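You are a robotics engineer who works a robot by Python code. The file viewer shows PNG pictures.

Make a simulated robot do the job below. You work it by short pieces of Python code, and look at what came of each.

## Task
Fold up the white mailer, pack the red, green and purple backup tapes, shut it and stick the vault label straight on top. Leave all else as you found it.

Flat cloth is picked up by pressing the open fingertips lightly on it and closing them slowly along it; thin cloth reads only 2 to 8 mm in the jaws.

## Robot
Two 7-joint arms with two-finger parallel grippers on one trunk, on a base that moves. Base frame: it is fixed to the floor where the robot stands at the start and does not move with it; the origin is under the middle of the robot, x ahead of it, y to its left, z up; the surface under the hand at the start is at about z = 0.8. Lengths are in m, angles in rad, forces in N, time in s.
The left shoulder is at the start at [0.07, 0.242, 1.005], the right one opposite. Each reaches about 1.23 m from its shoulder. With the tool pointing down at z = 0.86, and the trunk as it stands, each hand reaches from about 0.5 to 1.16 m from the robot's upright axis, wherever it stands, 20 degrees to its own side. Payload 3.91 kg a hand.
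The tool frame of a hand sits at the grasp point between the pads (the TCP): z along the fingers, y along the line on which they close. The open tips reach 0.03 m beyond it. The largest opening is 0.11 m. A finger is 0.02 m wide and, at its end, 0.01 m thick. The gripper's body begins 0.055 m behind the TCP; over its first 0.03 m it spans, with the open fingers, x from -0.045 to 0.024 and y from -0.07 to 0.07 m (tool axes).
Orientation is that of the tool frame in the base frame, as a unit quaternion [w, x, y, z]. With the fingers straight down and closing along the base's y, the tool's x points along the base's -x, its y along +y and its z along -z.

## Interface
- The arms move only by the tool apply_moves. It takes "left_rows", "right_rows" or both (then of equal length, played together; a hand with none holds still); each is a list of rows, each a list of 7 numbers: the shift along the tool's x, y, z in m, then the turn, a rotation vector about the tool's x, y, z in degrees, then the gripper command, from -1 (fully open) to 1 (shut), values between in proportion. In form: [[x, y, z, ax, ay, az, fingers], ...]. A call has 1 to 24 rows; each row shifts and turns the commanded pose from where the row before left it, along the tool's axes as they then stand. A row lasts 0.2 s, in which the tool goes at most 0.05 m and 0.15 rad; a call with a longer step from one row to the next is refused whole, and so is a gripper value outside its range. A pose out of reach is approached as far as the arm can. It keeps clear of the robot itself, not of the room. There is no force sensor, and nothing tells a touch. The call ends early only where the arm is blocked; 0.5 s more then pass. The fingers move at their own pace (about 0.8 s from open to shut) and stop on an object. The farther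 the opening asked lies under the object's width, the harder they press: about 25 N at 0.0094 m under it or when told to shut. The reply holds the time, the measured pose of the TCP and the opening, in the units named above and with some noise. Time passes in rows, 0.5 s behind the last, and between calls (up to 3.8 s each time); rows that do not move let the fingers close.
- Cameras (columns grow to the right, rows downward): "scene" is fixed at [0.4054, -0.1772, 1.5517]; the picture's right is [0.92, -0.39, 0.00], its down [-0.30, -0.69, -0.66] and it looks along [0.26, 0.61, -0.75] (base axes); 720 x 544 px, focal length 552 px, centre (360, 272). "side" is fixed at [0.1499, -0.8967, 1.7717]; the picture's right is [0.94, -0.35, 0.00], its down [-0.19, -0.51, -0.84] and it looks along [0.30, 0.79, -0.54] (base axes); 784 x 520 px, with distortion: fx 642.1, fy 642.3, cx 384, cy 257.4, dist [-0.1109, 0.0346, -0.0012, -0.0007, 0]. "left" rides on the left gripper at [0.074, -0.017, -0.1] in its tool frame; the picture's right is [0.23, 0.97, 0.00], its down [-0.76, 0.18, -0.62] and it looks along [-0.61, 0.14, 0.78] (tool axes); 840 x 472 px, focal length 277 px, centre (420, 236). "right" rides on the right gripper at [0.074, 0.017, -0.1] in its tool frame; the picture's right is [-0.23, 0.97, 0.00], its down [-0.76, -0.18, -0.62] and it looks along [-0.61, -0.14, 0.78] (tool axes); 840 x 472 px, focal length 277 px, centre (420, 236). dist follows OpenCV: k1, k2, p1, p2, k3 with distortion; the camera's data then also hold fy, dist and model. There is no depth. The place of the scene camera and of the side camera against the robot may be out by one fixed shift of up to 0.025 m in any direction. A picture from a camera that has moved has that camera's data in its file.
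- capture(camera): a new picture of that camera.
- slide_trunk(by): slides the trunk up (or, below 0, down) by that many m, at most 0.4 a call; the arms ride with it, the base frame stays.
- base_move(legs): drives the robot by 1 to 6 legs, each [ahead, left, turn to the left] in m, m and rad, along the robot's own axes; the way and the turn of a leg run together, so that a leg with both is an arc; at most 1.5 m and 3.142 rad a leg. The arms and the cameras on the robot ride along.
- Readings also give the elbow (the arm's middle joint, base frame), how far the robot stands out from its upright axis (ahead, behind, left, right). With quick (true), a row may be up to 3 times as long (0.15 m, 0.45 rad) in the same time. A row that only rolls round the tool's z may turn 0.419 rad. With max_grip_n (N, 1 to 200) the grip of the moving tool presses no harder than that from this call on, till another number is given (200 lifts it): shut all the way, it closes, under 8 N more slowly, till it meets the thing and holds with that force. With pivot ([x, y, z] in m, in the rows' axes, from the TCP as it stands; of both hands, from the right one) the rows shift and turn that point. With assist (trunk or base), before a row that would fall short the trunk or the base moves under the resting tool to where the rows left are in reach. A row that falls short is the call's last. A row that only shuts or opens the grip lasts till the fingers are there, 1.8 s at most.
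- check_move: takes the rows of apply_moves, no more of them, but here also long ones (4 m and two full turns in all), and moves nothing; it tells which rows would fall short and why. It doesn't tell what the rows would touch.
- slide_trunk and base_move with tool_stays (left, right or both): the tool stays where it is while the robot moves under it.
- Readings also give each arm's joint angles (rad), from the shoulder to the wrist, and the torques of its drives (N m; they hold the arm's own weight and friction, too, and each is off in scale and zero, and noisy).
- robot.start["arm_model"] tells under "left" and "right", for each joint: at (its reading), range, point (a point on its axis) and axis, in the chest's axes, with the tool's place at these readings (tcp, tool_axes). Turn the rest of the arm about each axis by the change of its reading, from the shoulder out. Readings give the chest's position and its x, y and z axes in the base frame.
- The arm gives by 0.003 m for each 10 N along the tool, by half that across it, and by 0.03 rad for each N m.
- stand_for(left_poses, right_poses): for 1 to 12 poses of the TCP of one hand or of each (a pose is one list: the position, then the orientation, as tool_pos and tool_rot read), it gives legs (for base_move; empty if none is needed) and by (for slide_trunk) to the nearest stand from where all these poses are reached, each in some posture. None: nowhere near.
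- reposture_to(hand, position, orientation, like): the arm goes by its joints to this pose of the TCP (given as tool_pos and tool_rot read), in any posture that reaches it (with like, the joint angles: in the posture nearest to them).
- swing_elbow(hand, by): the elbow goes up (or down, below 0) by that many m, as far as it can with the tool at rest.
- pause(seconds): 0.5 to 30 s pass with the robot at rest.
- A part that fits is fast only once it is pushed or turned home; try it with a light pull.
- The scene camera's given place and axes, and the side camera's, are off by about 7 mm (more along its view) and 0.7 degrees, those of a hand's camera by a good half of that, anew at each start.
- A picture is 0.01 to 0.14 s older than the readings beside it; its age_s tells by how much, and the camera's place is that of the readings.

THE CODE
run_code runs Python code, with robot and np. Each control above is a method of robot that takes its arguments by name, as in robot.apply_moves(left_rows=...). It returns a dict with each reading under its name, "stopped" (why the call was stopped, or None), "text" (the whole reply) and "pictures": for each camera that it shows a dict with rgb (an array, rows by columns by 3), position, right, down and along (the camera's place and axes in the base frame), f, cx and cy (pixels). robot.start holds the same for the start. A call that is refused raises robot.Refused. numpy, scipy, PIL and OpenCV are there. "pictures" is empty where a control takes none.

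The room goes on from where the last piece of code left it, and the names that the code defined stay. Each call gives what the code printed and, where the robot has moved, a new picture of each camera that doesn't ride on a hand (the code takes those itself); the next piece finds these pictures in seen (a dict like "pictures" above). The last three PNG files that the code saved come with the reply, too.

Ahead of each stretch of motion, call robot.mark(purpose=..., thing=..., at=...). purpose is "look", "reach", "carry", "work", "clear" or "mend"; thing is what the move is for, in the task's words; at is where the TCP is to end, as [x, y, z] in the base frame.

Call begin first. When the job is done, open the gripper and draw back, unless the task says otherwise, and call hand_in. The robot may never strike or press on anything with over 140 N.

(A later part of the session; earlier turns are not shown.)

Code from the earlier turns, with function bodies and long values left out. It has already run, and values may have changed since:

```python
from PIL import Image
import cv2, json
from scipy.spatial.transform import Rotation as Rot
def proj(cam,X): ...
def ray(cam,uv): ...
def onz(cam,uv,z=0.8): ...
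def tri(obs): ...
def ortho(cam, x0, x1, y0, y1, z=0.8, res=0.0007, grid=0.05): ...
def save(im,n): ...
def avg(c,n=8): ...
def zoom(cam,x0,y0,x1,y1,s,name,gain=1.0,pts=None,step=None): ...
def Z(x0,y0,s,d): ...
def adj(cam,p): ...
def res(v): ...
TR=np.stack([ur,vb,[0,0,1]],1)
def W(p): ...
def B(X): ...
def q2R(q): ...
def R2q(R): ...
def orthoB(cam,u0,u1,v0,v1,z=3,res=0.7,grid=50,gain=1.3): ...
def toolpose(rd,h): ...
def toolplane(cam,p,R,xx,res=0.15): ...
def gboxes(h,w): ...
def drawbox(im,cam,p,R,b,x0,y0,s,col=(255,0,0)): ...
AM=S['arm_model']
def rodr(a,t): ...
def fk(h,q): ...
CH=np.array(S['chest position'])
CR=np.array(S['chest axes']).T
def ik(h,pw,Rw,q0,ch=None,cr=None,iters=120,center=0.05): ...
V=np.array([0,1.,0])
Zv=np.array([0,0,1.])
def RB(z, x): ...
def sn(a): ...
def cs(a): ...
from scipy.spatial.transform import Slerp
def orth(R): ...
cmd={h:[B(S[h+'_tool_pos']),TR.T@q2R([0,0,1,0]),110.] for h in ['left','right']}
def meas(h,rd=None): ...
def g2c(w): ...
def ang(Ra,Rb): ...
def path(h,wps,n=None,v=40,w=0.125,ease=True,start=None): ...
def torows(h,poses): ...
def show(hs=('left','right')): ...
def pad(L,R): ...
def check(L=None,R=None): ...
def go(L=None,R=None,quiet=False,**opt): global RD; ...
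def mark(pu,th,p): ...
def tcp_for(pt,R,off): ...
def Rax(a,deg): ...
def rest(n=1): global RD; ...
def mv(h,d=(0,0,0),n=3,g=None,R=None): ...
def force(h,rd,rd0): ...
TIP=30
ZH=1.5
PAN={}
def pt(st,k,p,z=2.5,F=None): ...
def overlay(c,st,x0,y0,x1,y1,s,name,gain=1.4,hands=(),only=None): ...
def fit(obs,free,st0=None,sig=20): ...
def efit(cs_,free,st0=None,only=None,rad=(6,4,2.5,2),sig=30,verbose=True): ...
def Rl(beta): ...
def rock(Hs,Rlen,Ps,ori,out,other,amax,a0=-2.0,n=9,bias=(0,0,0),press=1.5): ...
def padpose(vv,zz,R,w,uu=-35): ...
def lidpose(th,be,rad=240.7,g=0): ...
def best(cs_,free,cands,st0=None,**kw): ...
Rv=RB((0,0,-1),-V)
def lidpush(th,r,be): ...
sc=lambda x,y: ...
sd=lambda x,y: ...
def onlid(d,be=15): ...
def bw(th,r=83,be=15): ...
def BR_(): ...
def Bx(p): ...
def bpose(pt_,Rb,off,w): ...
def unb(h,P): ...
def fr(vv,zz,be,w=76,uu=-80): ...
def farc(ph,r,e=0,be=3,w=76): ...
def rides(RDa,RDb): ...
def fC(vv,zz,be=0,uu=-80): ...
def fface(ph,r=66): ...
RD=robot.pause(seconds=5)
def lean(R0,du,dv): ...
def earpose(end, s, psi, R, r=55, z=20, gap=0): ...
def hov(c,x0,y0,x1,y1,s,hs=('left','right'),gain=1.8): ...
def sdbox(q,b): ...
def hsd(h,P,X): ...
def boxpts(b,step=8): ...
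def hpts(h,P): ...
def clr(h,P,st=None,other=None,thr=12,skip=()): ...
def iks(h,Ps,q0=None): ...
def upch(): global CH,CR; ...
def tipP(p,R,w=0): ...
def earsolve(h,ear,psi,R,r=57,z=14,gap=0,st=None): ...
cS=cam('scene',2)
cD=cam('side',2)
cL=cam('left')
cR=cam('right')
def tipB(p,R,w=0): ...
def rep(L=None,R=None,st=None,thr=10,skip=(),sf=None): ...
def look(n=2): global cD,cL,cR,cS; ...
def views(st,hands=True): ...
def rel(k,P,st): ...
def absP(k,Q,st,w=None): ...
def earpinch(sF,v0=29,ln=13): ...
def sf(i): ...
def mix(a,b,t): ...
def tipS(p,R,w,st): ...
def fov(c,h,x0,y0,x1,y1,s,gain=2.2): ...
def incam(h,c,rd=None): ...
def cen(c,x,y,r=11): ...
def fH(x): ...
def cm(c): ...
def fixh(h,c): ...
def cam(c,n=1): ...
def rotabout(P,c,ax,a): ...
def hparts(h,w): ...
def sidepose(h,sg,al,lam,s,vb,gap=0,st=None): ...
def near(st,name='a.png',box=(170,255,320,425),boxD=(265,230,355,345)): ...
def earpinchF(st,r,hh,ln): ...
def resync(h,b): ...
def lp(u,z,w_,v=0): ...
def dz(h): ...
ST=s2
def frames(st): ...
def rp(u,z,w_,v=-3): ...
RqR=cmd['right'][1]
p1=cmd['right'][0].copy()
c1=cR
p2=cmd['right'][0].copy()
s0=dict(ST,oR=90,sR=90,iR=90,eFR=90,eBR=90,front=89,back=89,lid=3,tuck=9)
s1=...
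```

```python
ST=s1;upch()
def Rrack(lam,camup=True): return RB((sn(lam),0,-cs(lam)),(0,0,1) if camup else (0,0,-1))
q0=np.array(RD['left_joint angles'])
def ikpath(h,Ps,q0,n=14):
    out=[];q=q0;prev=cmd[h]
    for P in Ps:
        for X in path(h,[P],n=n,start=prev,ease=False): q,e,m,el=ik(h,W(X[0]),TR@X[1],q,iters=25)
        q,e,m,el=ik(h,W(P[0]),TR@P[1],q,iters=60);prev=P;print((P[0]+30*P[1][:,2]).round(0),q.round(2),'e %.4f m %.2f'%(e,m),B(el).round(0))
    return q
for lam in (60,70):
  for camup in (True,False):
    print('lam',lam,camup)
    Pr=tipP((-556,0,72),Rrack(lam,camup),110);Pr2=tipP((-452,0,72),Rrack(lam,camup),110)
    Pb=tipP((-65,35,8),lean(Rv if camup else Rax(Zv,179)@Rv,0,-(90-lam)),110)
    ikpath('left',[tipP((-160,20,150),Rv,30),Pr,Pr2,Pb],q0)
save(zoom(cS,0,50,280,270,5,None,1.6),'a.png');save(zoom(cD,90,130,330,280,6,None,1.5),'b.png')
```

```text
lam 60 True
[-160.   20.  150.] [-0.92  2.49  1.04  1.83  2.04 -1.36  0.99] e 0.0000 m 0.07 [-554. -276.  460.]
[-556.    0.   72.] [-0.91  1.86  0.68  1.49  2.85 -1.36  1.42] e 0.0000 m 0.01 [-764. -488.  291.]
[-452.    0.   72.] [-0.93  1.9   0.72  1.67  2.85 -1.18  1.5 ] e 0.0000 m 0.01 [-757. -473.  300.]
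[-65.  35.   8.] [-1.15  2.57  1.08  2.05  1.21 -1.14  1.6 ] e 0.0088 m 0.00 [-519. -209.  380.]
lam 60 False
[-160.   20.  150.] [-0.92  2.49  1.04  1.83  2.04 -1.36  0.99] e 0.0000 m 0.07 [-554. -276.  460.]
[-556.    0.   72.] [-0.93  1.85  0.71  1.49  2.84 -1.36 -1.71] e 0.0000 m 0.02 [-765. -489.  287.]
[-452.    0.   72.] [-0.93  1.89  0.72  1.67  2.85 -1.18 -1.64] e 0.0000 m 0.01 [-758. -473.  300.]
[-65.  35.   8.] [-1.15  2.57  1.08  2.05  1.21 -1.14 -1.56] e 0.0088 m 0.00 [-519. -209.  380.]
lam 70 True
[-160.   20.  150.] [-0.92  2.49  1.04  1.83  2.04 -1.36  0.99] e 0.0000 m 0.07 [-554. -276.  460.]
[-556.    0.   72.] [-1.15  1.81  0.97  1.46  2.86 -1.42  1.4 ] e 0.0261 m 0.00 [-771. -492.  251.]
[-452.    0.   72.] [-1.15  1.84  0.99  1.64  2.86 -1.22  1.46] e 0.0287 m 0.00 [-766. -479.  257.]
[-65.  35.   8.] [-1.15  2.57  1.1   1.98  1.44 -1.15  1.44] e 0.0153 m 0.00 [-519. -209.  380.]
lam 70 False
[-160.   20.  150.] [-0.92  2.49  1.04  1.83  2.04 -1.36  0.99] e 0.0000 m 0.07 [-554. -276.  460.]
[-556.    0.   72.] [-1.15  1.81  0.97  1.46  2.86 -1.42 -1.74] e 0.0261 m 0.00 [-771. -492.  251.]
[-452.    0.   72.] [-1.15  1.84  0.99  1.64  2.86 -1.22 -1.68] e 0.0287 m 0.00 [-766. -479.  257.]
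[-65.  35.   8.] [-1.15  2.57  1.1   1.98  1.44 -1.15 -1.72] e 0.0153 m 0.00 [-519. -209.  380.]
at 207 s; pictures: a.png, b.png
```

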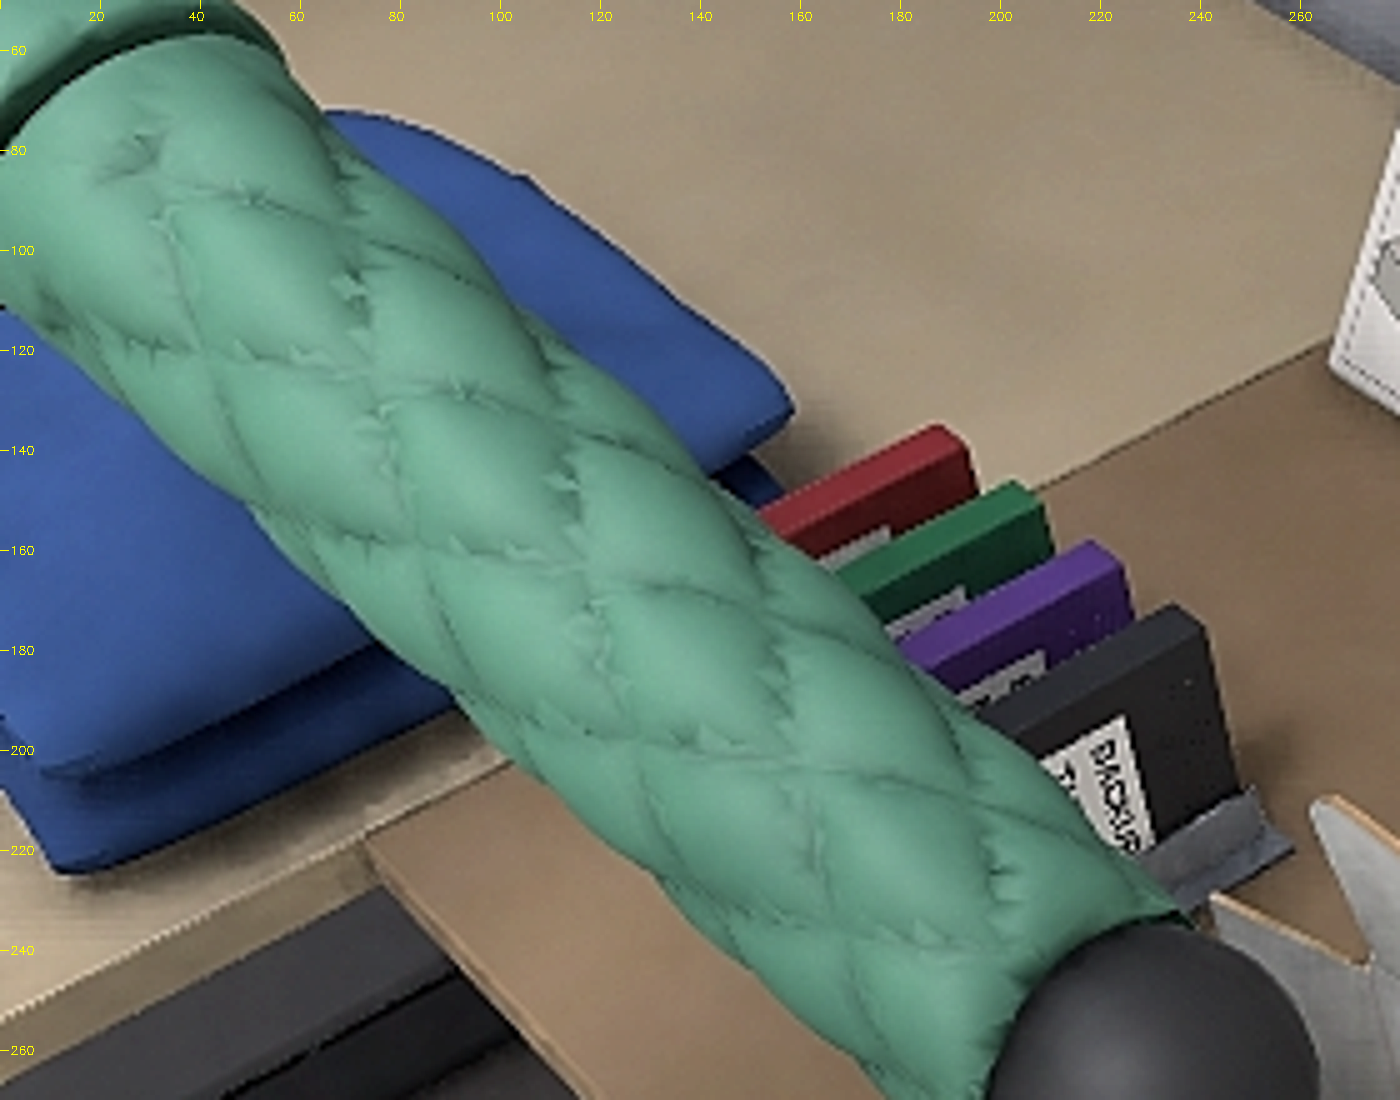

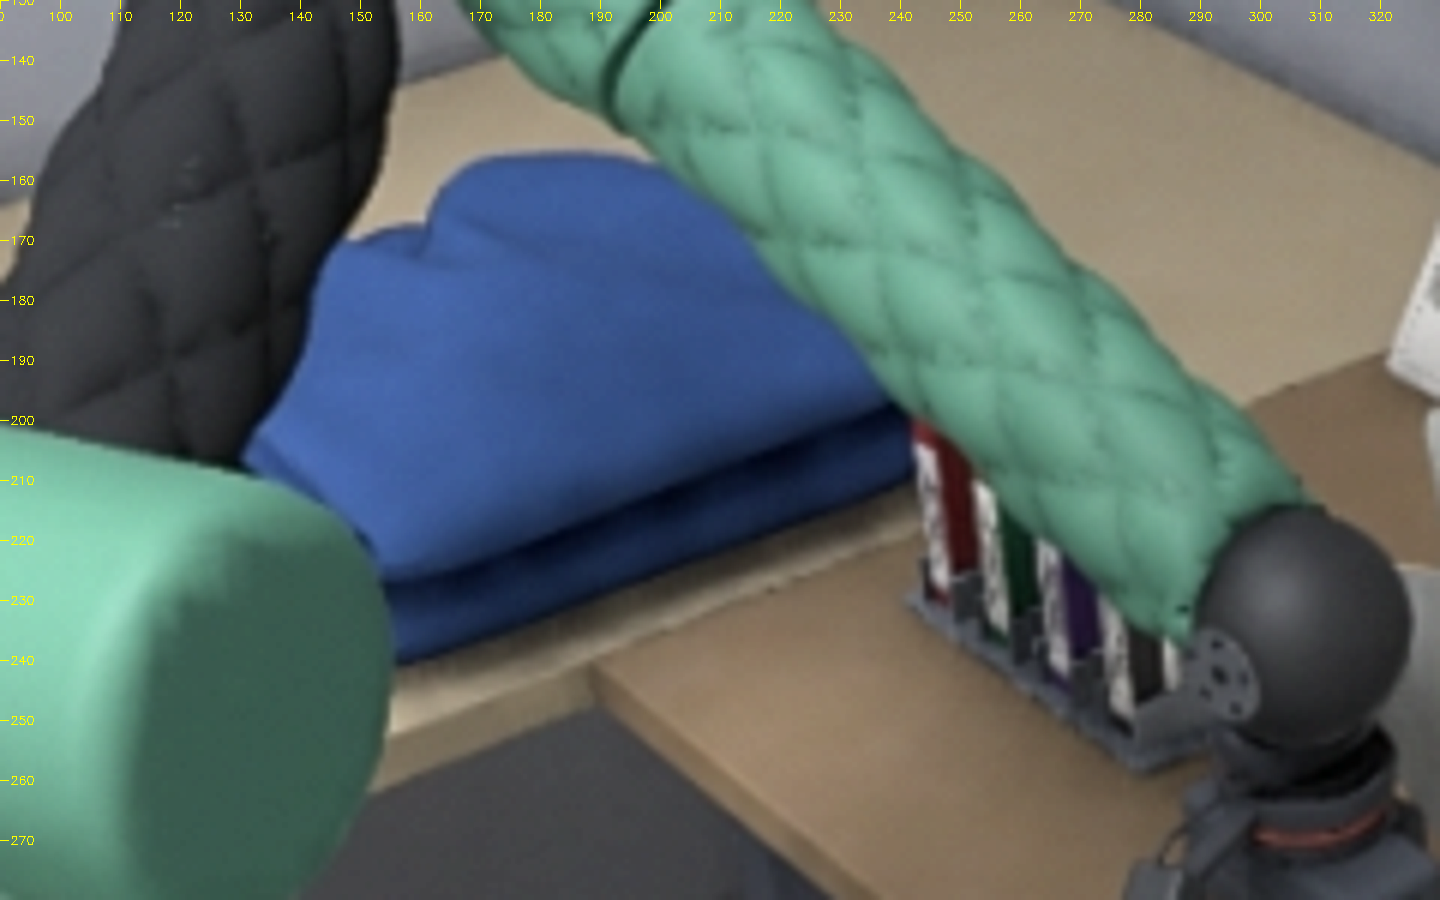

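```python
for nm,a,b in (('front top',(14,203),(155,225)),('front bottom',(13,224),(155,240)),('back top',(158,131),(249,186)),('hump',(67,73),(188,156)),('table corner',(74,217),(188,241))):
    X,r=tri([(cS,a),(cD,b)]);print(nm,B(X).round(0),r)
qB=np.array([1.55,1.25,-1.55,1.5,2.7,-1.36,1.4])
for lam in (60,68,75):
    print('lam',lam);q=qB
    for P in (tipP((-556,0,72),Rrack(lam),110),tipP((-452,0,72),Rrack(lam),110),tipP((-452,0,150),Rrack(lam),110),tipP((-250,-30,200),Slerp([0,1],Rot.from_matrix([Rrack(lam),lean(Rv,0,-(90-lam))]))(0.55).as_matrix(),110),tipP((-10,10,120),lean(Rv,0,-(90-lam)),110),tipP((-10,10,8),lean(Rv,0,-(90-lam)),110)):
        q,e,m,el=ik('left',W(P[0]),TR@P[1],q,iters=100);print((P[0]+30*P[1][:,2]).round(0),q.round(2),'e %.4f m %.2f'%(e,m),B(el).round(0))
```

```text
front top [-703. -269.   54.] [array([-0.9, -0.7]), array([0.5, 0.5])]
front bottom [-675. -290.   29.] [array([1.1, 0.8]), array([-0.5, -0.6])]
back top [-655.   24.   98.] [array([-1.4, -0.9]), array([0.8, 0.7])]
hump [-1004.    -3.    93.] [array([0.6, 0.7]), array([-0.3, -0.5])]
table corner [-679. -190.  -19.] [array([-0.2, -0.1]), array([0.2, 0.1])]
lam 60
[-556.    0.   72.] [ 1.48  1.36 -1.5   1.49  2.6  -1.45  1.62] e 0.0000 m 0.26 [-775. -500.  194.]
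[-452.    0.   72.] [ 1.39  1.33 -1.4   1.67  2.56 -1.29  1.74] e 0.0000 m 0.31 [-770. -484.  183.]
[-452.    0.  150.] [ 1.41  1.32 -1.27  1.66  2.54 -1.36  1.87] e 0.0000 m 0.32 [-769. -479.  189.]
[-250.  -30.  200.] [ 1.74  1.04 -1.37  1.97  1.93 -1.5   1.65] e 0.0000 m 0.51 [-702. -348.  262.]
[-10.  10. 120.] [ 1.89  0.55 -1.71  2.04  1.3  -1.43  1.53] e 0.0000 m 0.47 [-501. -188.  349.]
[-10.  10.   8.] [ 1.76  0.54 -1.79  2.06  1.13 -1.38  1.61] e 0.0000 m 0.45 [-498. -171.  288.]
lam 68
[-556.    0.   72.] [ 1.38  1.36 -1.44  1.47  2.73 -1.45  1.56] e 0.0000 m 0.13 [-775. -500.  183.]
[-452.    0.   72.] [ 1.27  1.33 -1.3   1.64  2.68 -1.28  1.67] e 0.0000 m 0.18 [-770. -487.  166.]
[-452.    0.  150.] [ 1.26  1.32 -1.14  1.65  2.65 -1.34  1.81] e 0.0000 m 0.22 [-769. -483.  169.]
[-250.  -30.  200.] [ 1.63  1.03 -1.27  1.91  2.03 -1.54  1.6 ] e 0.0000 m 0.46 [-698. -339.  235.]
[-10.  10. 120.] [ 1.85  0.54 -1.65  1.97  1.43 -1.48  1.45] e 0.0000 m 0.53 [-499. -181.  333.]
[-10.  10.   8.] [ 1.74  0.53 -1.74  2.    1.28 -1.39  1.51] e 0.0000 m 0.51 [-497. -169.  280.]
lam 75
[-556.    0.   72.] [ 1.27  1.35 -1.34  1.44  2.83 -1.47  1.52] e 0.0000 m 0.03 [-774. -499.  168.]
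[-452.    0.   72.] [ 1.11  1.32 -1.15  1.62  2.77 -1.29  1.62] e 0.0000 m 0.09 [-769. -489.  144.]
[-452.    0.  150.] [ 1.06  1.3  -0.94  1.63  2.72 -1.34  1.79] e 0.0000 m 0.14 [-767. -486.  141.]
[-250.  -30.  200.] [ 1.52  1.   -1.14  1.86  2.1  -1.6   1.58] e 0.0000 m 0.40 [-691. -328.  204.]
[-10.  10. 120.] [ 1.81  0.53 -1.6   1.91  1.54 -1.54  1.39] e 0.0000 m 0.47 [-494. -175.  316.]
[-10.  10.   8.] [ 1.72  0.53 -1.71  1.95  1.41 -1.42  1.44] e 0.0000 m 0.57 [-494. -166.  270.]
at 207 s; pictures: none, as the robot has not moved
```

```python
g=globals()
look(2)
Image.fromarray(np.clip(cS['rgb'],0,255).astype(np.uint8)).resize((1440,1088),Image.LANCZOS).save('s.png')
Image.fromarray(np.clip(cD['rgb'],0,255).astype(np.uint8)).resize((1568,1040),Image.LANCZOS).save('d.png')
print(cS.keys())
```

```text
dict_keys(['position', 'right', 'down', 'along', 'f', 'cx', 'cy', 'age_s', 'rgb'])
at 207 s; pictures: s.png, d.png
```

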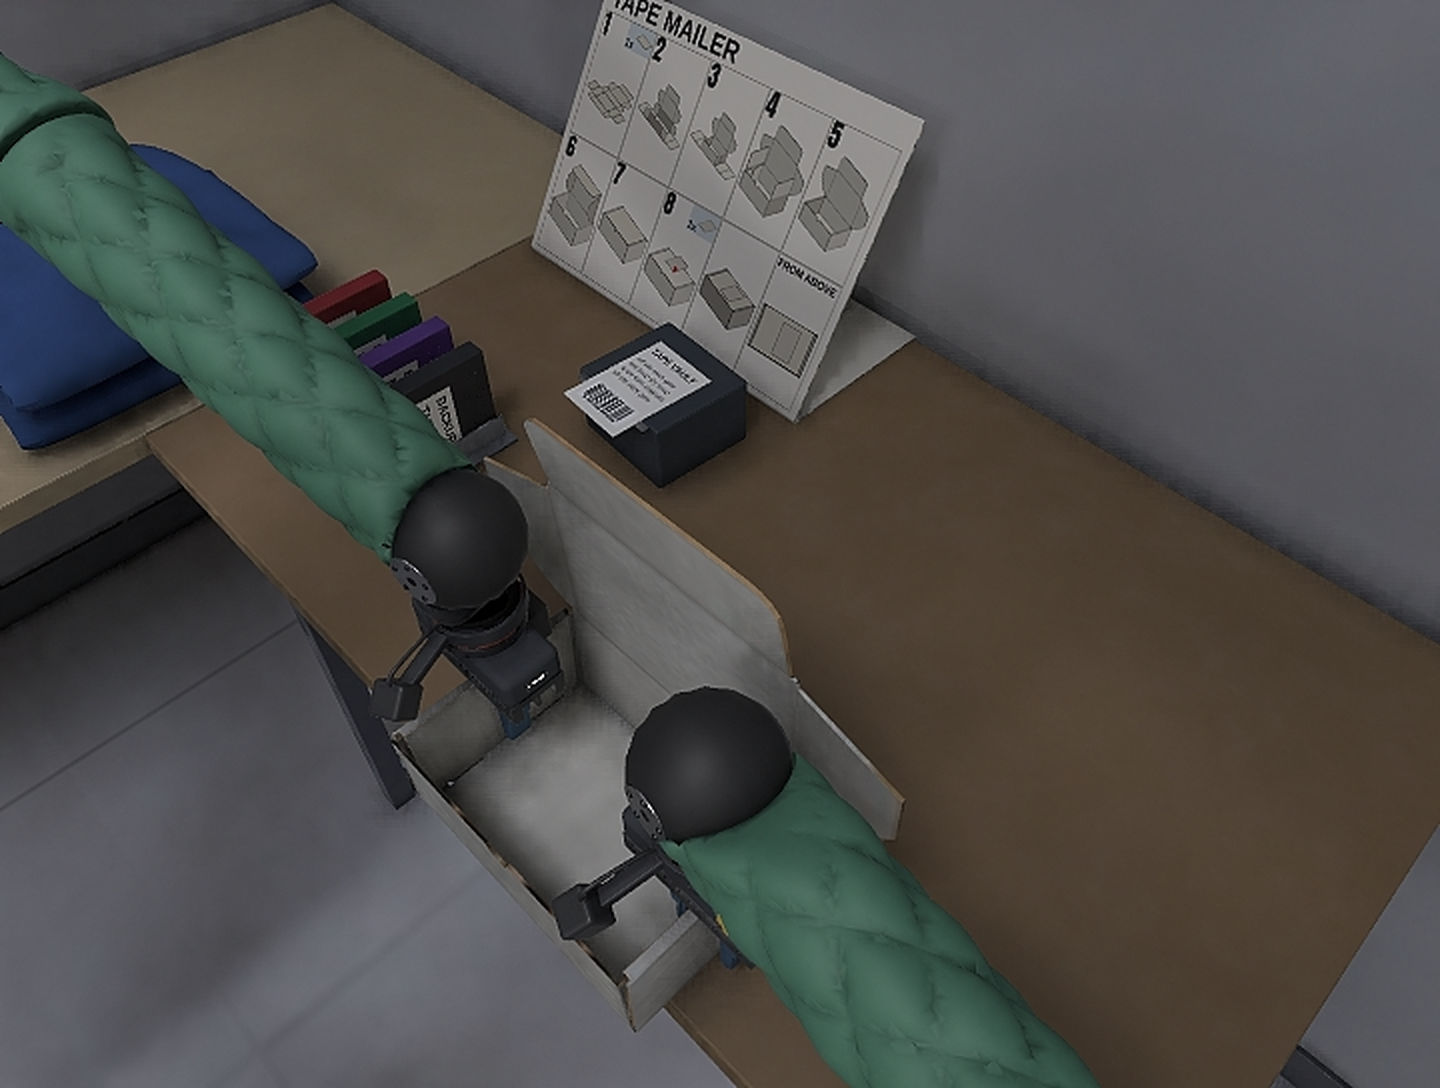

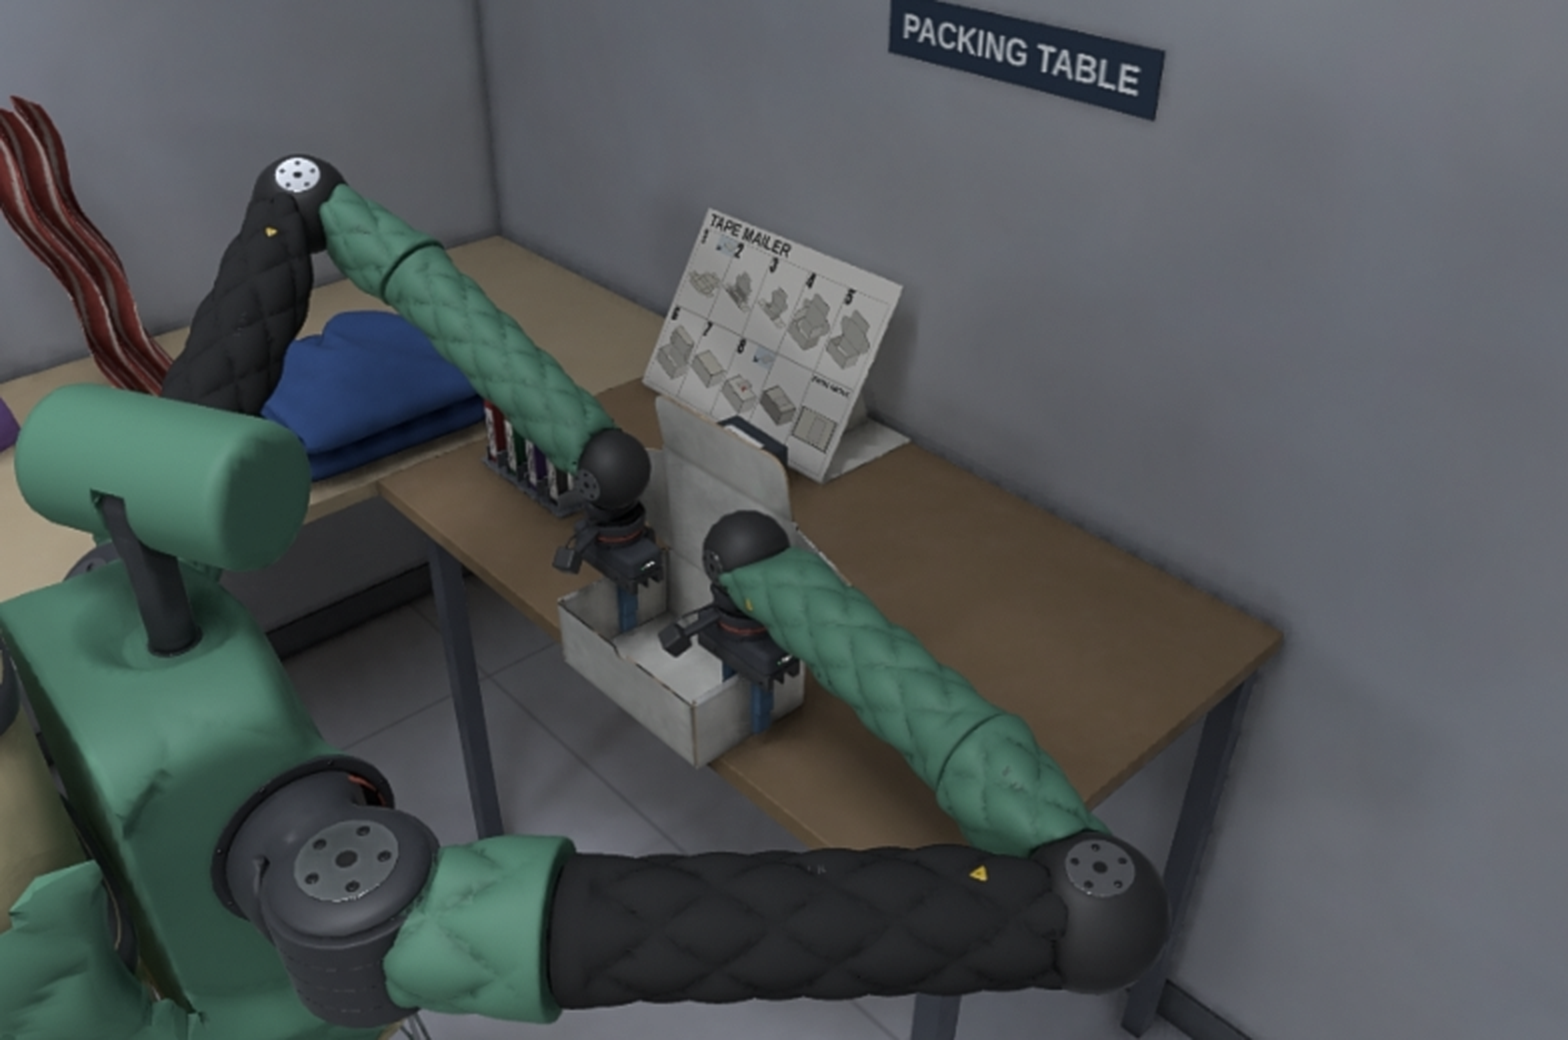

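```python
for k,v_ in PAN.items(): print(k,v_[0],v_[1],v_[2],np.round(np.array(v_[3]),1).tolist())
print(ZH,TIP,Rv)
```

```text
floor None None None [[-120.0, -77.5], [120.0, -77.5], [120.0, 77.5], [-120.0, 77.5]]
front floor (0, -77.5) (-1, 0, 0) [[-118.5, -77.5], [118.5, -77.5], [118.5, -166.0], [10.0, -166.0], [0.0, -156.0], [-10.0, -166.0], [-118.5, -166.0]]
back floor (0, 77.5) (1, 0, 0) [[-118.5, 77.5], [118.5, 77.5], [118.5, 167.0], [-118.5, 167.0]]
lid back (0, 168) (1, 0, 0) [[-112.0, 168.0], [112.0, 168.0], [112.0, 317.5], [-112.0, 317.5]]
tuck lid (0, 317) (1, 0, 0) [[-106.5, 317.0], [106.5, 317.0], [106.5, 376.0], [104.0, 386.0], [98.0, 393.0], [84.0, 398.5], [-84.0, 398.5], [-98.0, 393.0], [-104.0, 386.0], [-106.5, 376.0]]
eFR front (118.5, 0) (0, -1, 0) [[118.5, -80.0], [187.0, -80.0], [190.0, -83.0], [190.0, -148.0], [165.0, -161.0], [118.5, -164.0]]
eBR back (118.5, 0) (0, -1, 0) [[118.5, 80.0], [187.0, 80.0], [190.0, 83.0], [190.0, 148.0], [165.0, 161.0], [118.5, 164.0]]
dR lid (111, 0) (0, -1, 0) [[111, 169], [122, 170], [140, 178], [160, 194], [176, 212], [190, 232], [190, 282], [111, 310]]
oR floor (120, 0) (0, -1, 0) [[120.0, -78.5], [211.0, -78.5], [211.0, 78.5], [120.0, 78.5]]
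sR oR (211, 0) (0, -1, 0) [[211, -74], [218, -74], [218, 74], [211, 74]]
iR sR (218, 0) (0, -1, 0) [[218.0, -74.0], [304.5, -71.0], [304.5, -55.0], [308.0, -53.0], [308.0, -28.0], [304.5, -26.0], [304.5, 26.0], [308.0, 28.0], [308.0, 53.0], [304.5, 55.0], [304.5, 71.0], [218.0, 74.0]]
eFL front (-118.5, 0) (0, 1, 0) [[-118.5, -80.0], [-187.0, -80.0], [-190.0, -83.0], [-190.0, -148.0], [-165.0, -161.0], [-118.5, -164.0]]
eBL back (-118.5, 0) (0, 1, 0) [[-118.5, 80.0], [-187.0, 80.0], [-190.0, 83.0], [-190.0, 148.0], [-165.0, 161.0], [-118.5, 164.0]]
dL lid (-111, 0) (0, 1, 0) [[-111, 169], [-122, 170], [-140, 178], [-160, 194], [-176, 212], [-190, 232], [-190, 282], [-111, 310]]
oL floor (-120, 0) (0, 1, 0) [[-120.0, -78.5], [-211.0, -78.5], [-211.0, 78.5], [-120.0, 78.5]]
sL oL (-211, 0) (0, 1, 0) [[-211, -74], [-218, -74], [-218, 74], [-211, 74]]
iL sL (-218, 0) (0, 1, 0) [[-218.0, -74.0], [-304.5, -71.0], [-304.5, -55.0], [-308.0, -53.0], [-308.0, -28.0], [-304.5, -26.0], [-304.5, 26.0], [-308.0, 28.0], [-308.0, 53.0], [-304.5, 55.0], [-304.5, 71.0], [-218.0, 74.0]]
1.5 30 [[-0. -1.  0.]
 [-1.  0.  0.]
 [ 0.  0. -1.]]
at 207 s; pictures: none, as the robot has not moved
```

```python
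print(np.round(AM['left']['range'],2).tolist()); print(np.round(AM['right']['range'],2).tolist()); show(); upch()
def panelpose(k,st,tip,zd,xd,w,zz=1.5):
    R,t=frames(st)[k];Q=R@RB(zd,xd);p=R@np.array([tip[0],tip[1],zz])+t
    return [p-30*Q[:,2],Q,w]
def dustpose(h,st,w,d0=32,s0=108,gam=20,back=0):
    sg=1 if h=='right' else -1;k='dR' if sg>0 else 'dL'
    zd=np.array([-sg*sn(gam),-cs(gam),0]);tip=np.array([sg*(111+d0),168+s0,0])-back*zd
    return panelpose(k,st,tip,zd,(sg*cs(gam),-sn(gam),0),w)
def stt(**k):
    s=dict(ST);s.update(k);return s
def trace(h,Ps,q,n=10,verbose=True):
    prev=None;mm=9
    for P in Ps:
        if prev is not None:
            for X in path(h,[P],n=n,start=prev,ease=False): q,e,m,el=ik(h,W(X[0]),TR@X[1],q,iters=25)
        q,e,m,el=ik(h,W(P[0]),TR@P[1],q,iters=150 if prev is None else 50);prev=P
        if verbose: print('  ',(P[0]+30*P[1][:,2]).round(0),q.round(2),'e %.4f m %.2f'%(e,m),B(el).round(0))
    return q
qLB=np.array([1.48,1.36,-1.5,1.49,2.6,-1.45,1.62])
for yb in (20,80):
    for h,q0 in (('right',np.array(RD['right_joint angles'])),('left',qLB)):
        print(yb,h)
        seq=[stt(y=yb,back=89,lid=l,dR=f,dL=f) for l,f in ((3,0),(3,50),(3,100),(30,100),(62,98))]
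        Ps=[dustpose(h,s,0) for s in seq]
        if h=='right': Ps=[cmd['right']]+Ps
        trace(h,Ps,q0)
for s in seq: print(clr('right',dustpose('right',s,4),s,other=dustpose('left',s,4),skip=('dR',),thr=20))
```

```text
[[-1.15, 2.97], [-0.4, 2.57], [-2.57, 2.57], [0.03, 2.51], [-2.86, 2.86], [-2.01, 2.01], [-3.0, 3.0]]
[[-1.15, 2.97], [-0.4, 2.57], [-2.57, 2.57], [0.03, 2.51], [-2.86, 2.86], [-2.01, 2.01], [-3.0, 3.0]]
left at [-125.9 -141.4   41.9] err [-4.09 -1.61  0.1 ] rot err [0.38 0.16 0.37] w 8.7 q [-0.91  2.51  0.91  2.25  1.85 -1.08  1.38] elbow [-553. -275.  464.]
right at [ 108.9 -148.8   51.2] err [-0.95  0.07 -0.5 ] rot err [-0.04 -0.23 -0.44] w 30.4 q [ 1.62  0.82 -1.52  2.27 -1.5   1.62 -1.7 ] elbow [ 599. -253.  221.]
20 right
   [ 110. -149.   22.] [ 1.73  0.81 -1.66  2.25 -1.47  1.53 -1.72] e 0.0000 m 0.26 [ 599. -254.  259.]
   [134.  97. 200.] [ 1.34  0.59 -0.81  1.63 -1.57  1.9  -3.  ] e 0.2171 m 0.00 [ 508. -189.  118.]
   [123.  72. 199.] [ 1.63  0.76 -1.26  1.84 -1.59  1.56 -2.76] e 0.0000 m 0.24 [ 578. -232.  236.]
   [ 97.  65. 199.] [ 1.9   0.66 -1.6   1.87 -1.64  1.58 -1.78] e 0.0000 m 0.43 [ 536. -224.  345.]
   [ 97.  20. 171.] [ 1.97  0.74 -1.76  2.21 -2.15  1.44 -1.44] e 0.0000 m 0.31 [ 572. -256.  356.]
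   [ 99. -10. 117.] [ 2.18  0.54 -2.35  2.4  -2.86  1.55 -0.79] e 0.0070 m 0.00 [ 491. -243.  451.]
20 left
   [-152.   94.  200.] [ 1.56  0.71 -1.16  1.65  1.77 -1.66 -0.58] e 0.0000 m 0.35 [-578. -213.  212.]
   [-140.   70.  199.] [ 1.74  0.78 -1.4   1.85  1.6  -1.47  0.41] e 0.0000 m 0.54 [-606. -242.  280.]
   [-114.   63.  199.] [ 1.94  0.66 -1.64  1.87  1.52 -1.55  1.39] e 0.0000 m 0.45 [-554. -225.  362.]
   [-114.   18.  171.] [ 1.96  0.73 -1.76  2.21  0.99 -1.46  1.73] e 0.0000 m 0.31 [-587. -250.  360.]
   [-115.  -12.  117.] [ 1.75  0.74 -1.88  2.4   0.13 -1.67  1.94] e 0.0000 m 0.11 [-589. -226.  267.]
80 right
   [ 110. -149.   22.] [ 1.73  0.81 -1.66  2.25 -1.47  1.53 -1.72] e 0.0000 m 0.26 [ 599. -254.  259.]
   [134. 157. 200.] [ 1.42  0.55 -0.91  1.46 -1.57  1.84 -3.  ] e 0.2500 m 0.00 [ 491. -175.  150.]
   [123. 132. 199.] [ 1.67  0.7  -1.32  1.69 -1.59  1.52 -2.86] e 0.0000 m 0.14 [ 555. -215.  249.]
   [ 97. 125. 199.] [ 1.89  0.61 -1.62  1.72 -1.66  1.55 -1.88] e 0.0000 m 0.45 [ 513. -207.  342.]
   [ 97.  80. 171.] [ 1.93  0.72 -1.76  2.08 -2.16  1.39 -1.52] e 0.0000 m 0.44 [ 560. -242.  345.]
   [ 99.  50. 117.] [ 2.17  0.54 -2.36  2.28 -2.86  1.44 -0.82] e 0.0105 m 0.00 [ 489. -238.  446.]
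80 left
   [-152.  154.  200.] [ 1.6   0.64 -1.22  1.48  1.76 -1.65 -0.68] e 0.0000 m 0.36 [-549. -193.  228.]
   [-140.  130.  199.] [ 1.75  0.72 -1.43  1.7   1.6  -1.45  0.31] e 0.0000 m 0.56 [-581. -223.  285.]
   [-114.  123.  199.] [ 1.91  0.61 -1.65  1.73  1.5  -1.53  1.3 ] e 0.0000 m 0.47 [-532. -208.  356.]
   [-114.   78.  171.] [ 1.92  0.71 -1.74  2.08  0.97 -1.41  1.65] e 0.0000 m 0.43 [-576. -236.  346.]
   [-115.   48.  117.] [ 1.7   0.74 -1.82  2.28  0.12 -1.56  1.89] e 0.0000 m 0.24 [-590. -225.  248.]
[]
['tuck/sbox 15.4']
['lid/tip+ 18.8', 'tuck/sbox 5.9']
['lid/tip+ 18.8', 'tuck/sbox 5.9']
['lid/tip+ 19.4', 'tuck/sbox 6.7', 'eFR/tip- 18.1', 'oR/tip- 11.7', 'sR/tip- 11.4', 'iR/tip- 11.8']
at 207 s; pictures: none, as the robot has not moved
```

```python
def dustpose(h,st,w,back=0,d0=None,s0=108,gam=None):
    sg=1 if h=='right' else -1;k='dR' if sg>0 else 'dL'
    d0=d0 or (34 if sg>0 else 36);gam=gam if gam is not None else (8 if sg>0 else 22)
    zd=np.array([-sg*sn(gam),-cs(gam),0]);tip=np.array([sg*(111+d0),168+s0,0])-back*zd
    xd=np.array([sg*cs(gam),-sn(gam),0])*(-1 if sg>0 else 1)
    return panelpose(k,st,tip,zd,xd,w)
YB=60;DY=YB-ST['y']
sB=stt(y=YB)
seq=[stt(y=YB,back=89,lid=l,dR=f,dL=f) for l,f in ((3,0),(3,50),(3,100),(30,100),(62,98))]
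trace('right',[cmd['right']]+[dustpose('right',s,0) for s in seq],np.array(RD['right_joint angles']))
for s in seq: print(clr('right',dustpose('right',s,4),s,other=dustpose('left',s,4),skip=('dR',),thr=20),clr('left',dustpose('left',s,4),s,skip=('dL',),thr=20))
pR0=cmd['right'];Rst=dustpose('right',sB,30)[1]
stand=tipP((265,70,235),Rst,30)
Rp=path('right',[(pR0[0]+[0,0,92],pR0[1],30),(pR0[0]+[45,15,130],Rax(Zv,-18)@pR0[1],30),stand],n=16)
pL0=cmd['left']
Lp=[pL0]*3+path('left',[(pL0[0]+[0,15,1],None,0),(pL0[0]+[0,DY-15,1],None,0),(pL0[0]+[0,DY,0],None,0)],n=10)
Lp,Rp=pad(Lp,Rp)
rep(Lp,Rp,sf=lambda i:stt(y=ST['y']+Lp[i][0][1]-pL0[0][1]),skip=('oL','iL','sL','eFL','eBL','floor'))
check(Lp,Rp)
```

```text
[ 110. -149.   22.] [ 1.73  0.81 -1.66  2.25 -1.47  1.53 -1.72] e 0.0000 m 0.26 [ 599. -254.  259.]
   [136. 137. 200.] [ 1.95  0.63 -1.73  1.51 -1.21  1.53 -0.72] e 0.0000 m 0.48 [ 521. -220.  364.]
   [124. 110. 199.] [ 2.03  0.65 -1.81  1.64 -1.27  1.44  0.25] e 0.0000 m 0.57 [ 530. -238.  392.]
   [ 96. 103. 199.] [ 2.07  0.58 -1.86  1.66 -1.32  1.47  1.19] e 0.0000 m 0.54 [ 497. -228.  416.]
   [ 97.  58. 170.] [ 2.04  0.71 -1.84  2.04 -1.87  1.32  1.56] e 0.0000 m 0.47 [ 557. -257.  388.]
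   [ 98.  29. 115.] [ 1.88  0.75 -1.92  2.31 -2.72  1.43  1.91] e 0.0000 m 0.14 [ 577. -246.  312.]
['tuck/cam 13.7'] []
['tuck/rail 17.7'] []
['tuck/body 0.1'] ['tuck/sbox 13.2']
['tuck/body 0.1'] ['tuck/sbox 13.2']
['tuck/body 2.7', 'eFR/tip+ 16.8', 'oR/tip+ 10.7', 'sR/tip+ 10.3', 'iR/tip+ 10.6'] ['front/fin+ 15.3', 'tuck/sbox 13.9', 'eFL/tip+ 14.6', 'oL/tip+ 8.5', 'sL/tip+ 8.1', 'iL/tip+ 8.3']
0 L [-122. -140.   12.] w0 [] | R [ 110. -149.   49.] w30 ['sR/fin+ 8.3', 'iR/tip+ 8.3']
1 L [-122. -140.   12.] w0 [] | R [ 110. -149.   92.] w30 ['tuck/ball 9.1', 'sR/tip+ 8.3', 'iR/tip+ 8.3']
2 L [-122. -140.   12.] w0 [] | R [ 111. -149.  119.] w30 []
3 L [-122. -127.   13.] w0 [] | R [ 127. -144.  136.] w30 []
4 L [-122. -103.   13.] w0 [] | R [ 150. -136.  149.] w30 []
5 L [-122.  -80.   13.] w0 [] | R [ 165. -127.  160.] w30 []
6 L [-122.  -56.   13.] w0 [] | R [ 178. -116.  171.] w30 []
7 L [-122.  -33.   13.] w0 [] | R [ 192. -103.  181.] w30 []
8 L [-122.   -9.   13.] w0 [] | R [204. -87. 192.] w30 []
9 L [-122.   14.   13.] w0 [] IK! 0.000 [-1.07  2.56  0.98  1.88  1.9  -1.18  1.11] | R [216. -69. 201.] w30 []
10 L [-122.   38.   13.] w0 [] IK! 0.002 [-1.1   2.57  1.01  1.82  1.9  -1.21  1.07] | R [228. -48. 210.] w30 []
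11 L [-122.   61.   13.] w0 [] IK! 0.006 [-1.14  2.57  1.05  1.76  1.89 -1.24  1.04] | R [238. -26. 217.] w30 []
12 L [-122.   72.   12.] w0 [] IK! 0.011 [-1.15  2.57  1.06  1.73  1.89 -1.25  1.03] | R [247.  -1. 224.] w30 []
13 L [-122.   72.   12.] w0 [] IK! 0.011 [-1.15  2.57  1.06  1.73  1.89 -1.25  1.03] | R [255.  27. 230.] w30 []
14 L [-122.   72.   12.] w0 [] IK! 0.011 [-1.15  2.57  1.06  1.73  1.89 -1.25  1.03] | R [262.  56. 234.] w30 []
15 L [-122.   72.   12.] w0 [] IK! 0.011 [-1.15  2.57  1.06  1.73  1.89 -1.25  1.03] | R [265.  70. 235.] w30 []
left hand would fall short: row 13 (row 13: joint 1, 2 at its end (1 is at the shoulder); short by 0.011 m and 0.0 rad; another posture of the arm reaches the last pose; with assist the robot looks for a place from which the rows are in reach)
at 207 s; pictures: scene, side
```

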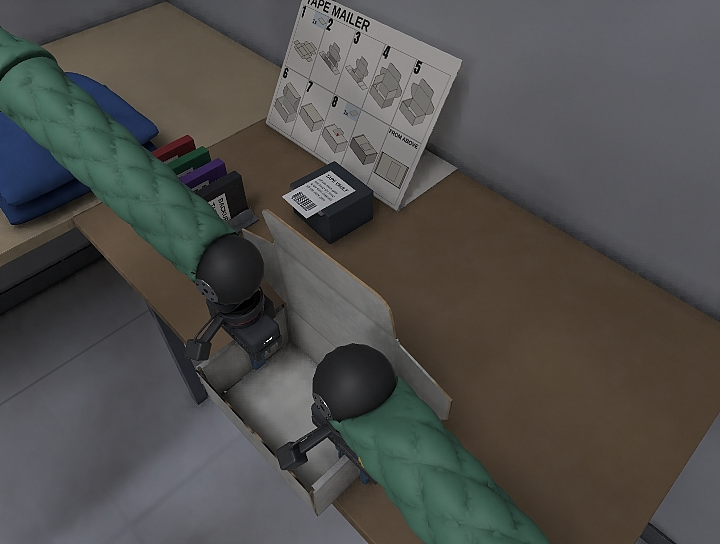

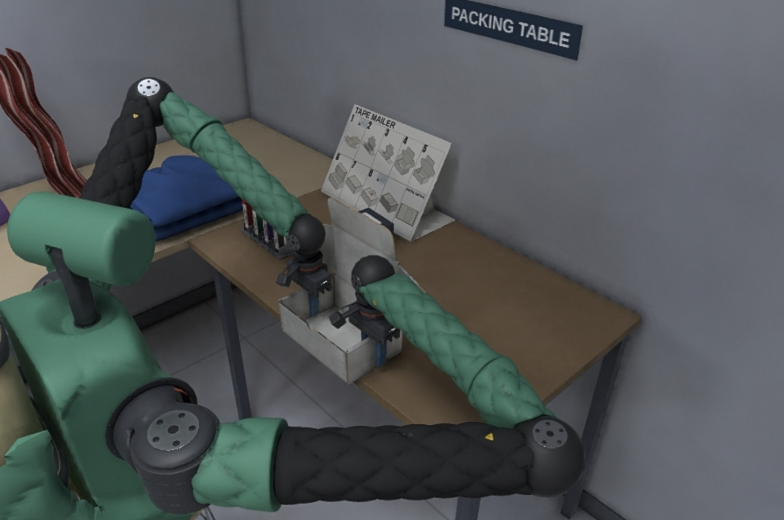

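```python
pL0=cmd['left'];pR0=cmd['right']
A=tipP((-300,-130,215),Rax(V,-12)@Rv,60)
Lp=[[pL0[0]+[-1,0,0],pL0[1],28]]*2
Lp+=path('left',[(pL0[0]+[-1,-6,92],None,28),(pL0[0]+[-45,-8,135],None,35),A],n=11,start=Lp[-1])
Rp=[[pR0[0],pR0[1],0]]*5
Rp+=path('right',[(pR0[0]+[0,15,1],None,0),(pR0[0]+[0,DY-15,1],None,0),(pR0[0]+[0,DY,0],None,0)],n=9,start=Rp[-1])
Lp,Rp=pad(Lp,Rp)
rep(Lp,Rp,sf=lambda i:stt(y=ST['y']+Rp[i][0][1]-pR0[0][1]),skip=('oR','iR','sR','eFR','eBR','floor'))
check(Lp,Rp)
qA=iks('left',Lp)[-1][0];print(qA.round(2))
for lam_ in (15,30):
    PB=tipP((-570,-10,235),Rrack(lam_),110)
    qB_,e,m,el=ik('left',W(PB[0]),TR@PB[1],qLB,iters=200);print(lam_,qB_.round(2),e,m,B(el).round(0))
    for t in np.linspace(0,1,9):
        p,R,pts,axs=fk('left',qA+t*(qB_-qA));Rt=TR.T@CR@R
        print('   %.2f'%t,B(CH+CR@p).round(0),Rt[:,2].round(2),Rt[:,0].round(2),'elbow',B(CH+CR@pts[3]).round(0))
```

```text
0 L [-123. -140.   12.] w28 ['eBL/rail 7.5', 'oL/rail 2.8', 'sL/rail 2.8', 'iL/rail 2.8'] | R [ 110. -149.   22.] w0 []
1 L [-123. -140.   12.] w28 ['eBL/rail 7.5', 'oL/rail 2.8', 'sL/rail 2.8', 'iL/rail 2.8'] | R [ 110. -149.   22.] w0 []
2 L [-123. -141.   31.] w28 ['tuck/ball 8.4', 'eBL/fin+ 8.3', 'oL/tip+ 6.8', 'sL/fin+ 6.8'] | R [ 110. -149.   22.] w0 []
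3 L [-123. -143.   64.] w28 ['tuck/ball 4.2', 'eBL/tip+ 8.3', 'oL/tip+ 6.8', 'sL/tip+ 6.9'] | R [ 110. -149.   22.] w0 []
4 L [-123. -145.   93.] w28 ['tuck/ball 2.6', 'oL/tip+ 6.9', 'sL/tip+ 6.9'] | R [ 110. -149.   22.] w0 []
5 L [-129. -147.  118.] w30 [] | R [ 110. -134.   23.] w0 []
6 L [-156. -148.  139.] w34 [] | R [ 110. -108.   23.] w0 []
7 L [-180. -148.  157.] w38 [] | R [110. -82.  23.] w0 []
8 L [-205. -146.  173.] w43 [] | R [110. -55.  23.] w0 []
9 L [-230. -143.  188.] w48 [] | R [110. -29.  23.] w0 []
10 L [-258. -139.  201.] w53 [] | R [110.  -2.  23.] w0 []
11 L [-286. -133.  211.] w58 [] | R [110.  24.  23.] w0 []
12 L [-300. -130.  215.] w60 [] | R [110.  51.  23.] w0 []
13 L [-300. -130.  215.] w60 [] | R [110.  63.  22.] w0 []
every row is in reach
[-0.57  2.07  0.87  2.12  2.18 -1.37  0.87]
15 [ 2.02  1.26 -1.67  1.6   1.97 -1.79  1.99] 3.6831887699877735e-16 0.22060425111224857 [-757. -466.  287.]
   0.00 [-306. -130.  244.] [ 0.21 -0.   -0.98] [-0. -1. -0.] elbow [-712. -471.  432.]
   0.12 [-424. -130.  274.] [ 0.2   0.08 -0.98] [ 0.35 -0.94 -0.01] elbow [-742. -559.  420.]
   0.25 [-524. -144.  279.] [ 0.24  0.14 -0.96] [ 0.62 -0.79  0.04] elbow [-767. -623.  376.]
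   0.38 [-595. -154.  260.] [ 0.31  0.17 -0.94] [ 0.78 -0.61  0.15] elbow [-784. -653.  316.]
   0.50 [-630. -145.  230.] [ 0.38  0.16 -0.91] [ 0.84 -0.46  0.27] elbow [-793. -646.  257.]
   0.62 [-633. -117.  205.] [ 0.43  0.13 -0.89] [ 0.86 -0.34  0.37] elbow [-794. -610.  217.]
   0.75 [-616.  -77.  199.] [ 0.44  0.08 -0.9 ] [ 0.88 -0.23  0.41] elbow [-788. -557.  206.]
   0.88 [-592.  -38.  218.] [ 0.38  0.03 -0.92] [ 0.92 -0.13  0.37] elbow [-775. -503.  231.]
   1.00 [-578.  -10.  264.] [ 0.26  0.   -0.97] [ 0.97 -0.    0.26] elbow [-757. -466.  287.]
30 [ 1.87  1.3  -1.52  1.54  2.16 -1.73  1.96] 1.997958375070086e-16 0.2728335290984416 [-764. -475.  260.]
   0.00 [-306. -130.  244.] [ 0.21 -0.   -0.98] [-0. -1. -0.] elbow [-712. -471.  432.]
   0.12 [-418. -127.  276.] [ 0.22  0.08 -0.97] [ 0.34 -0.94  0.  ] elbow [-741. -555.  421.]
   0.25 [-516. -139.  286.] [ 0.28  0.13 -0.95] [ 0.61 -0.79  0.07] elbow [-765. -617.  381.]
   0.38 [-588. -149.  273.] [ 0.36  0.17 -0.92] [ 0.76 -0.62  0.19] elbow [-782. -649.  325.]
   0.50 [-629. -144.  247.] [ 0.46  0.17 -0.87] [ 0.82 -0.46  0.34] elbow [-792. -649.  267.]
   0.62 [-640. -120.  223.] [ 0.53  0.15 -0.83] [ 0.82 -0.33  0.46] elbow [-795. -620.  224.]
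   0.75 [-629.  -83.  213.] [ 0.57  0.1  -0.82] [ 0.81 -0.22  0.54] elbow [-790. -572.  205.]
   0.88 [-606.  -43.  225.] [ 0.56  0.04 -0.83] [ 0.82 -0.12  0.55] elbow [-780. -519.  217.]
   1.00 [-585.  -10.  261.] [ 0.5   0.   -0.87] [ 0.87 -0.    0.5 ] elbow [-764. -475.  260.]
at 207 s; pictures: scene, side
```

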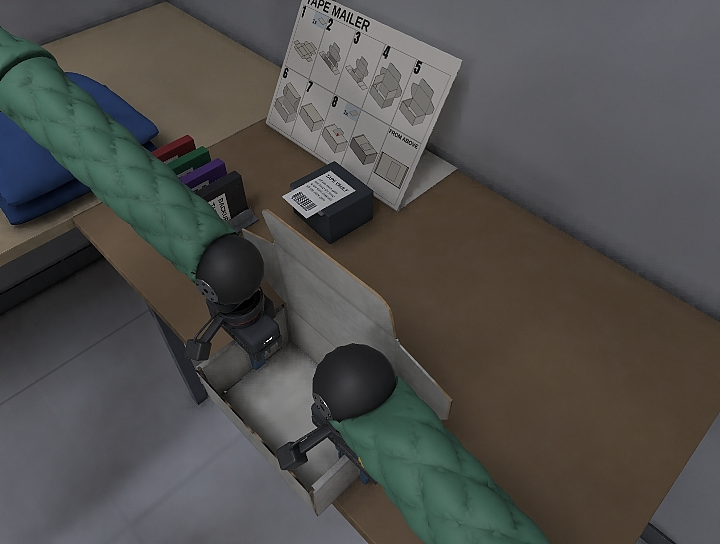

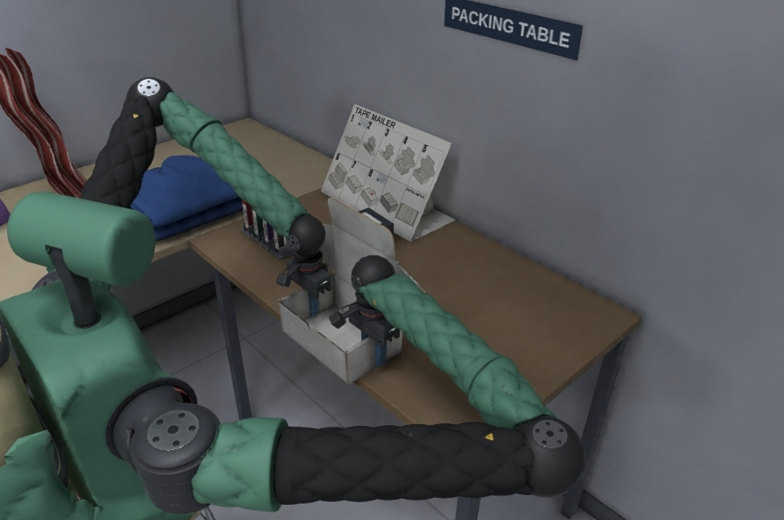

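```python
a=robot.start['pictures']['side']['rgb'];b=cD['rgb']
aa=zoom(a,0,0,330,330,2.6,None,1.2);bb=zoom(b,0,0,330,330,2.6,None,1.2)
for p in [(-795,-650,220),(-790,-570,205),(-764,-475,260),(-712,-471,432),(-795,-650,0),(-764,-475,0)]:
    uv=proj(cD,W(p))*2.6;print(p,uv/2.6);cv2.circle(bb,(int(uv[0]),int(uv[1])),4,(255,255,0),-1)
save(np.hstack([aa,bb]),'a.png')
```

```text
(-795, -650, 220) [ -9.0578 205.8563]
(-790, -570, 205) [ 24.8672 201.7392]
(-764, -475, 260) [ 58.7252 174.9835]
(-712, -471, 432) [ 49.7683 117.0932]
(-795, -650, 0) [ 16.3995 277.1353]
(-764, -475, 0) [ 82.504  258.6214]
at 207 s; pictures: a.png
```

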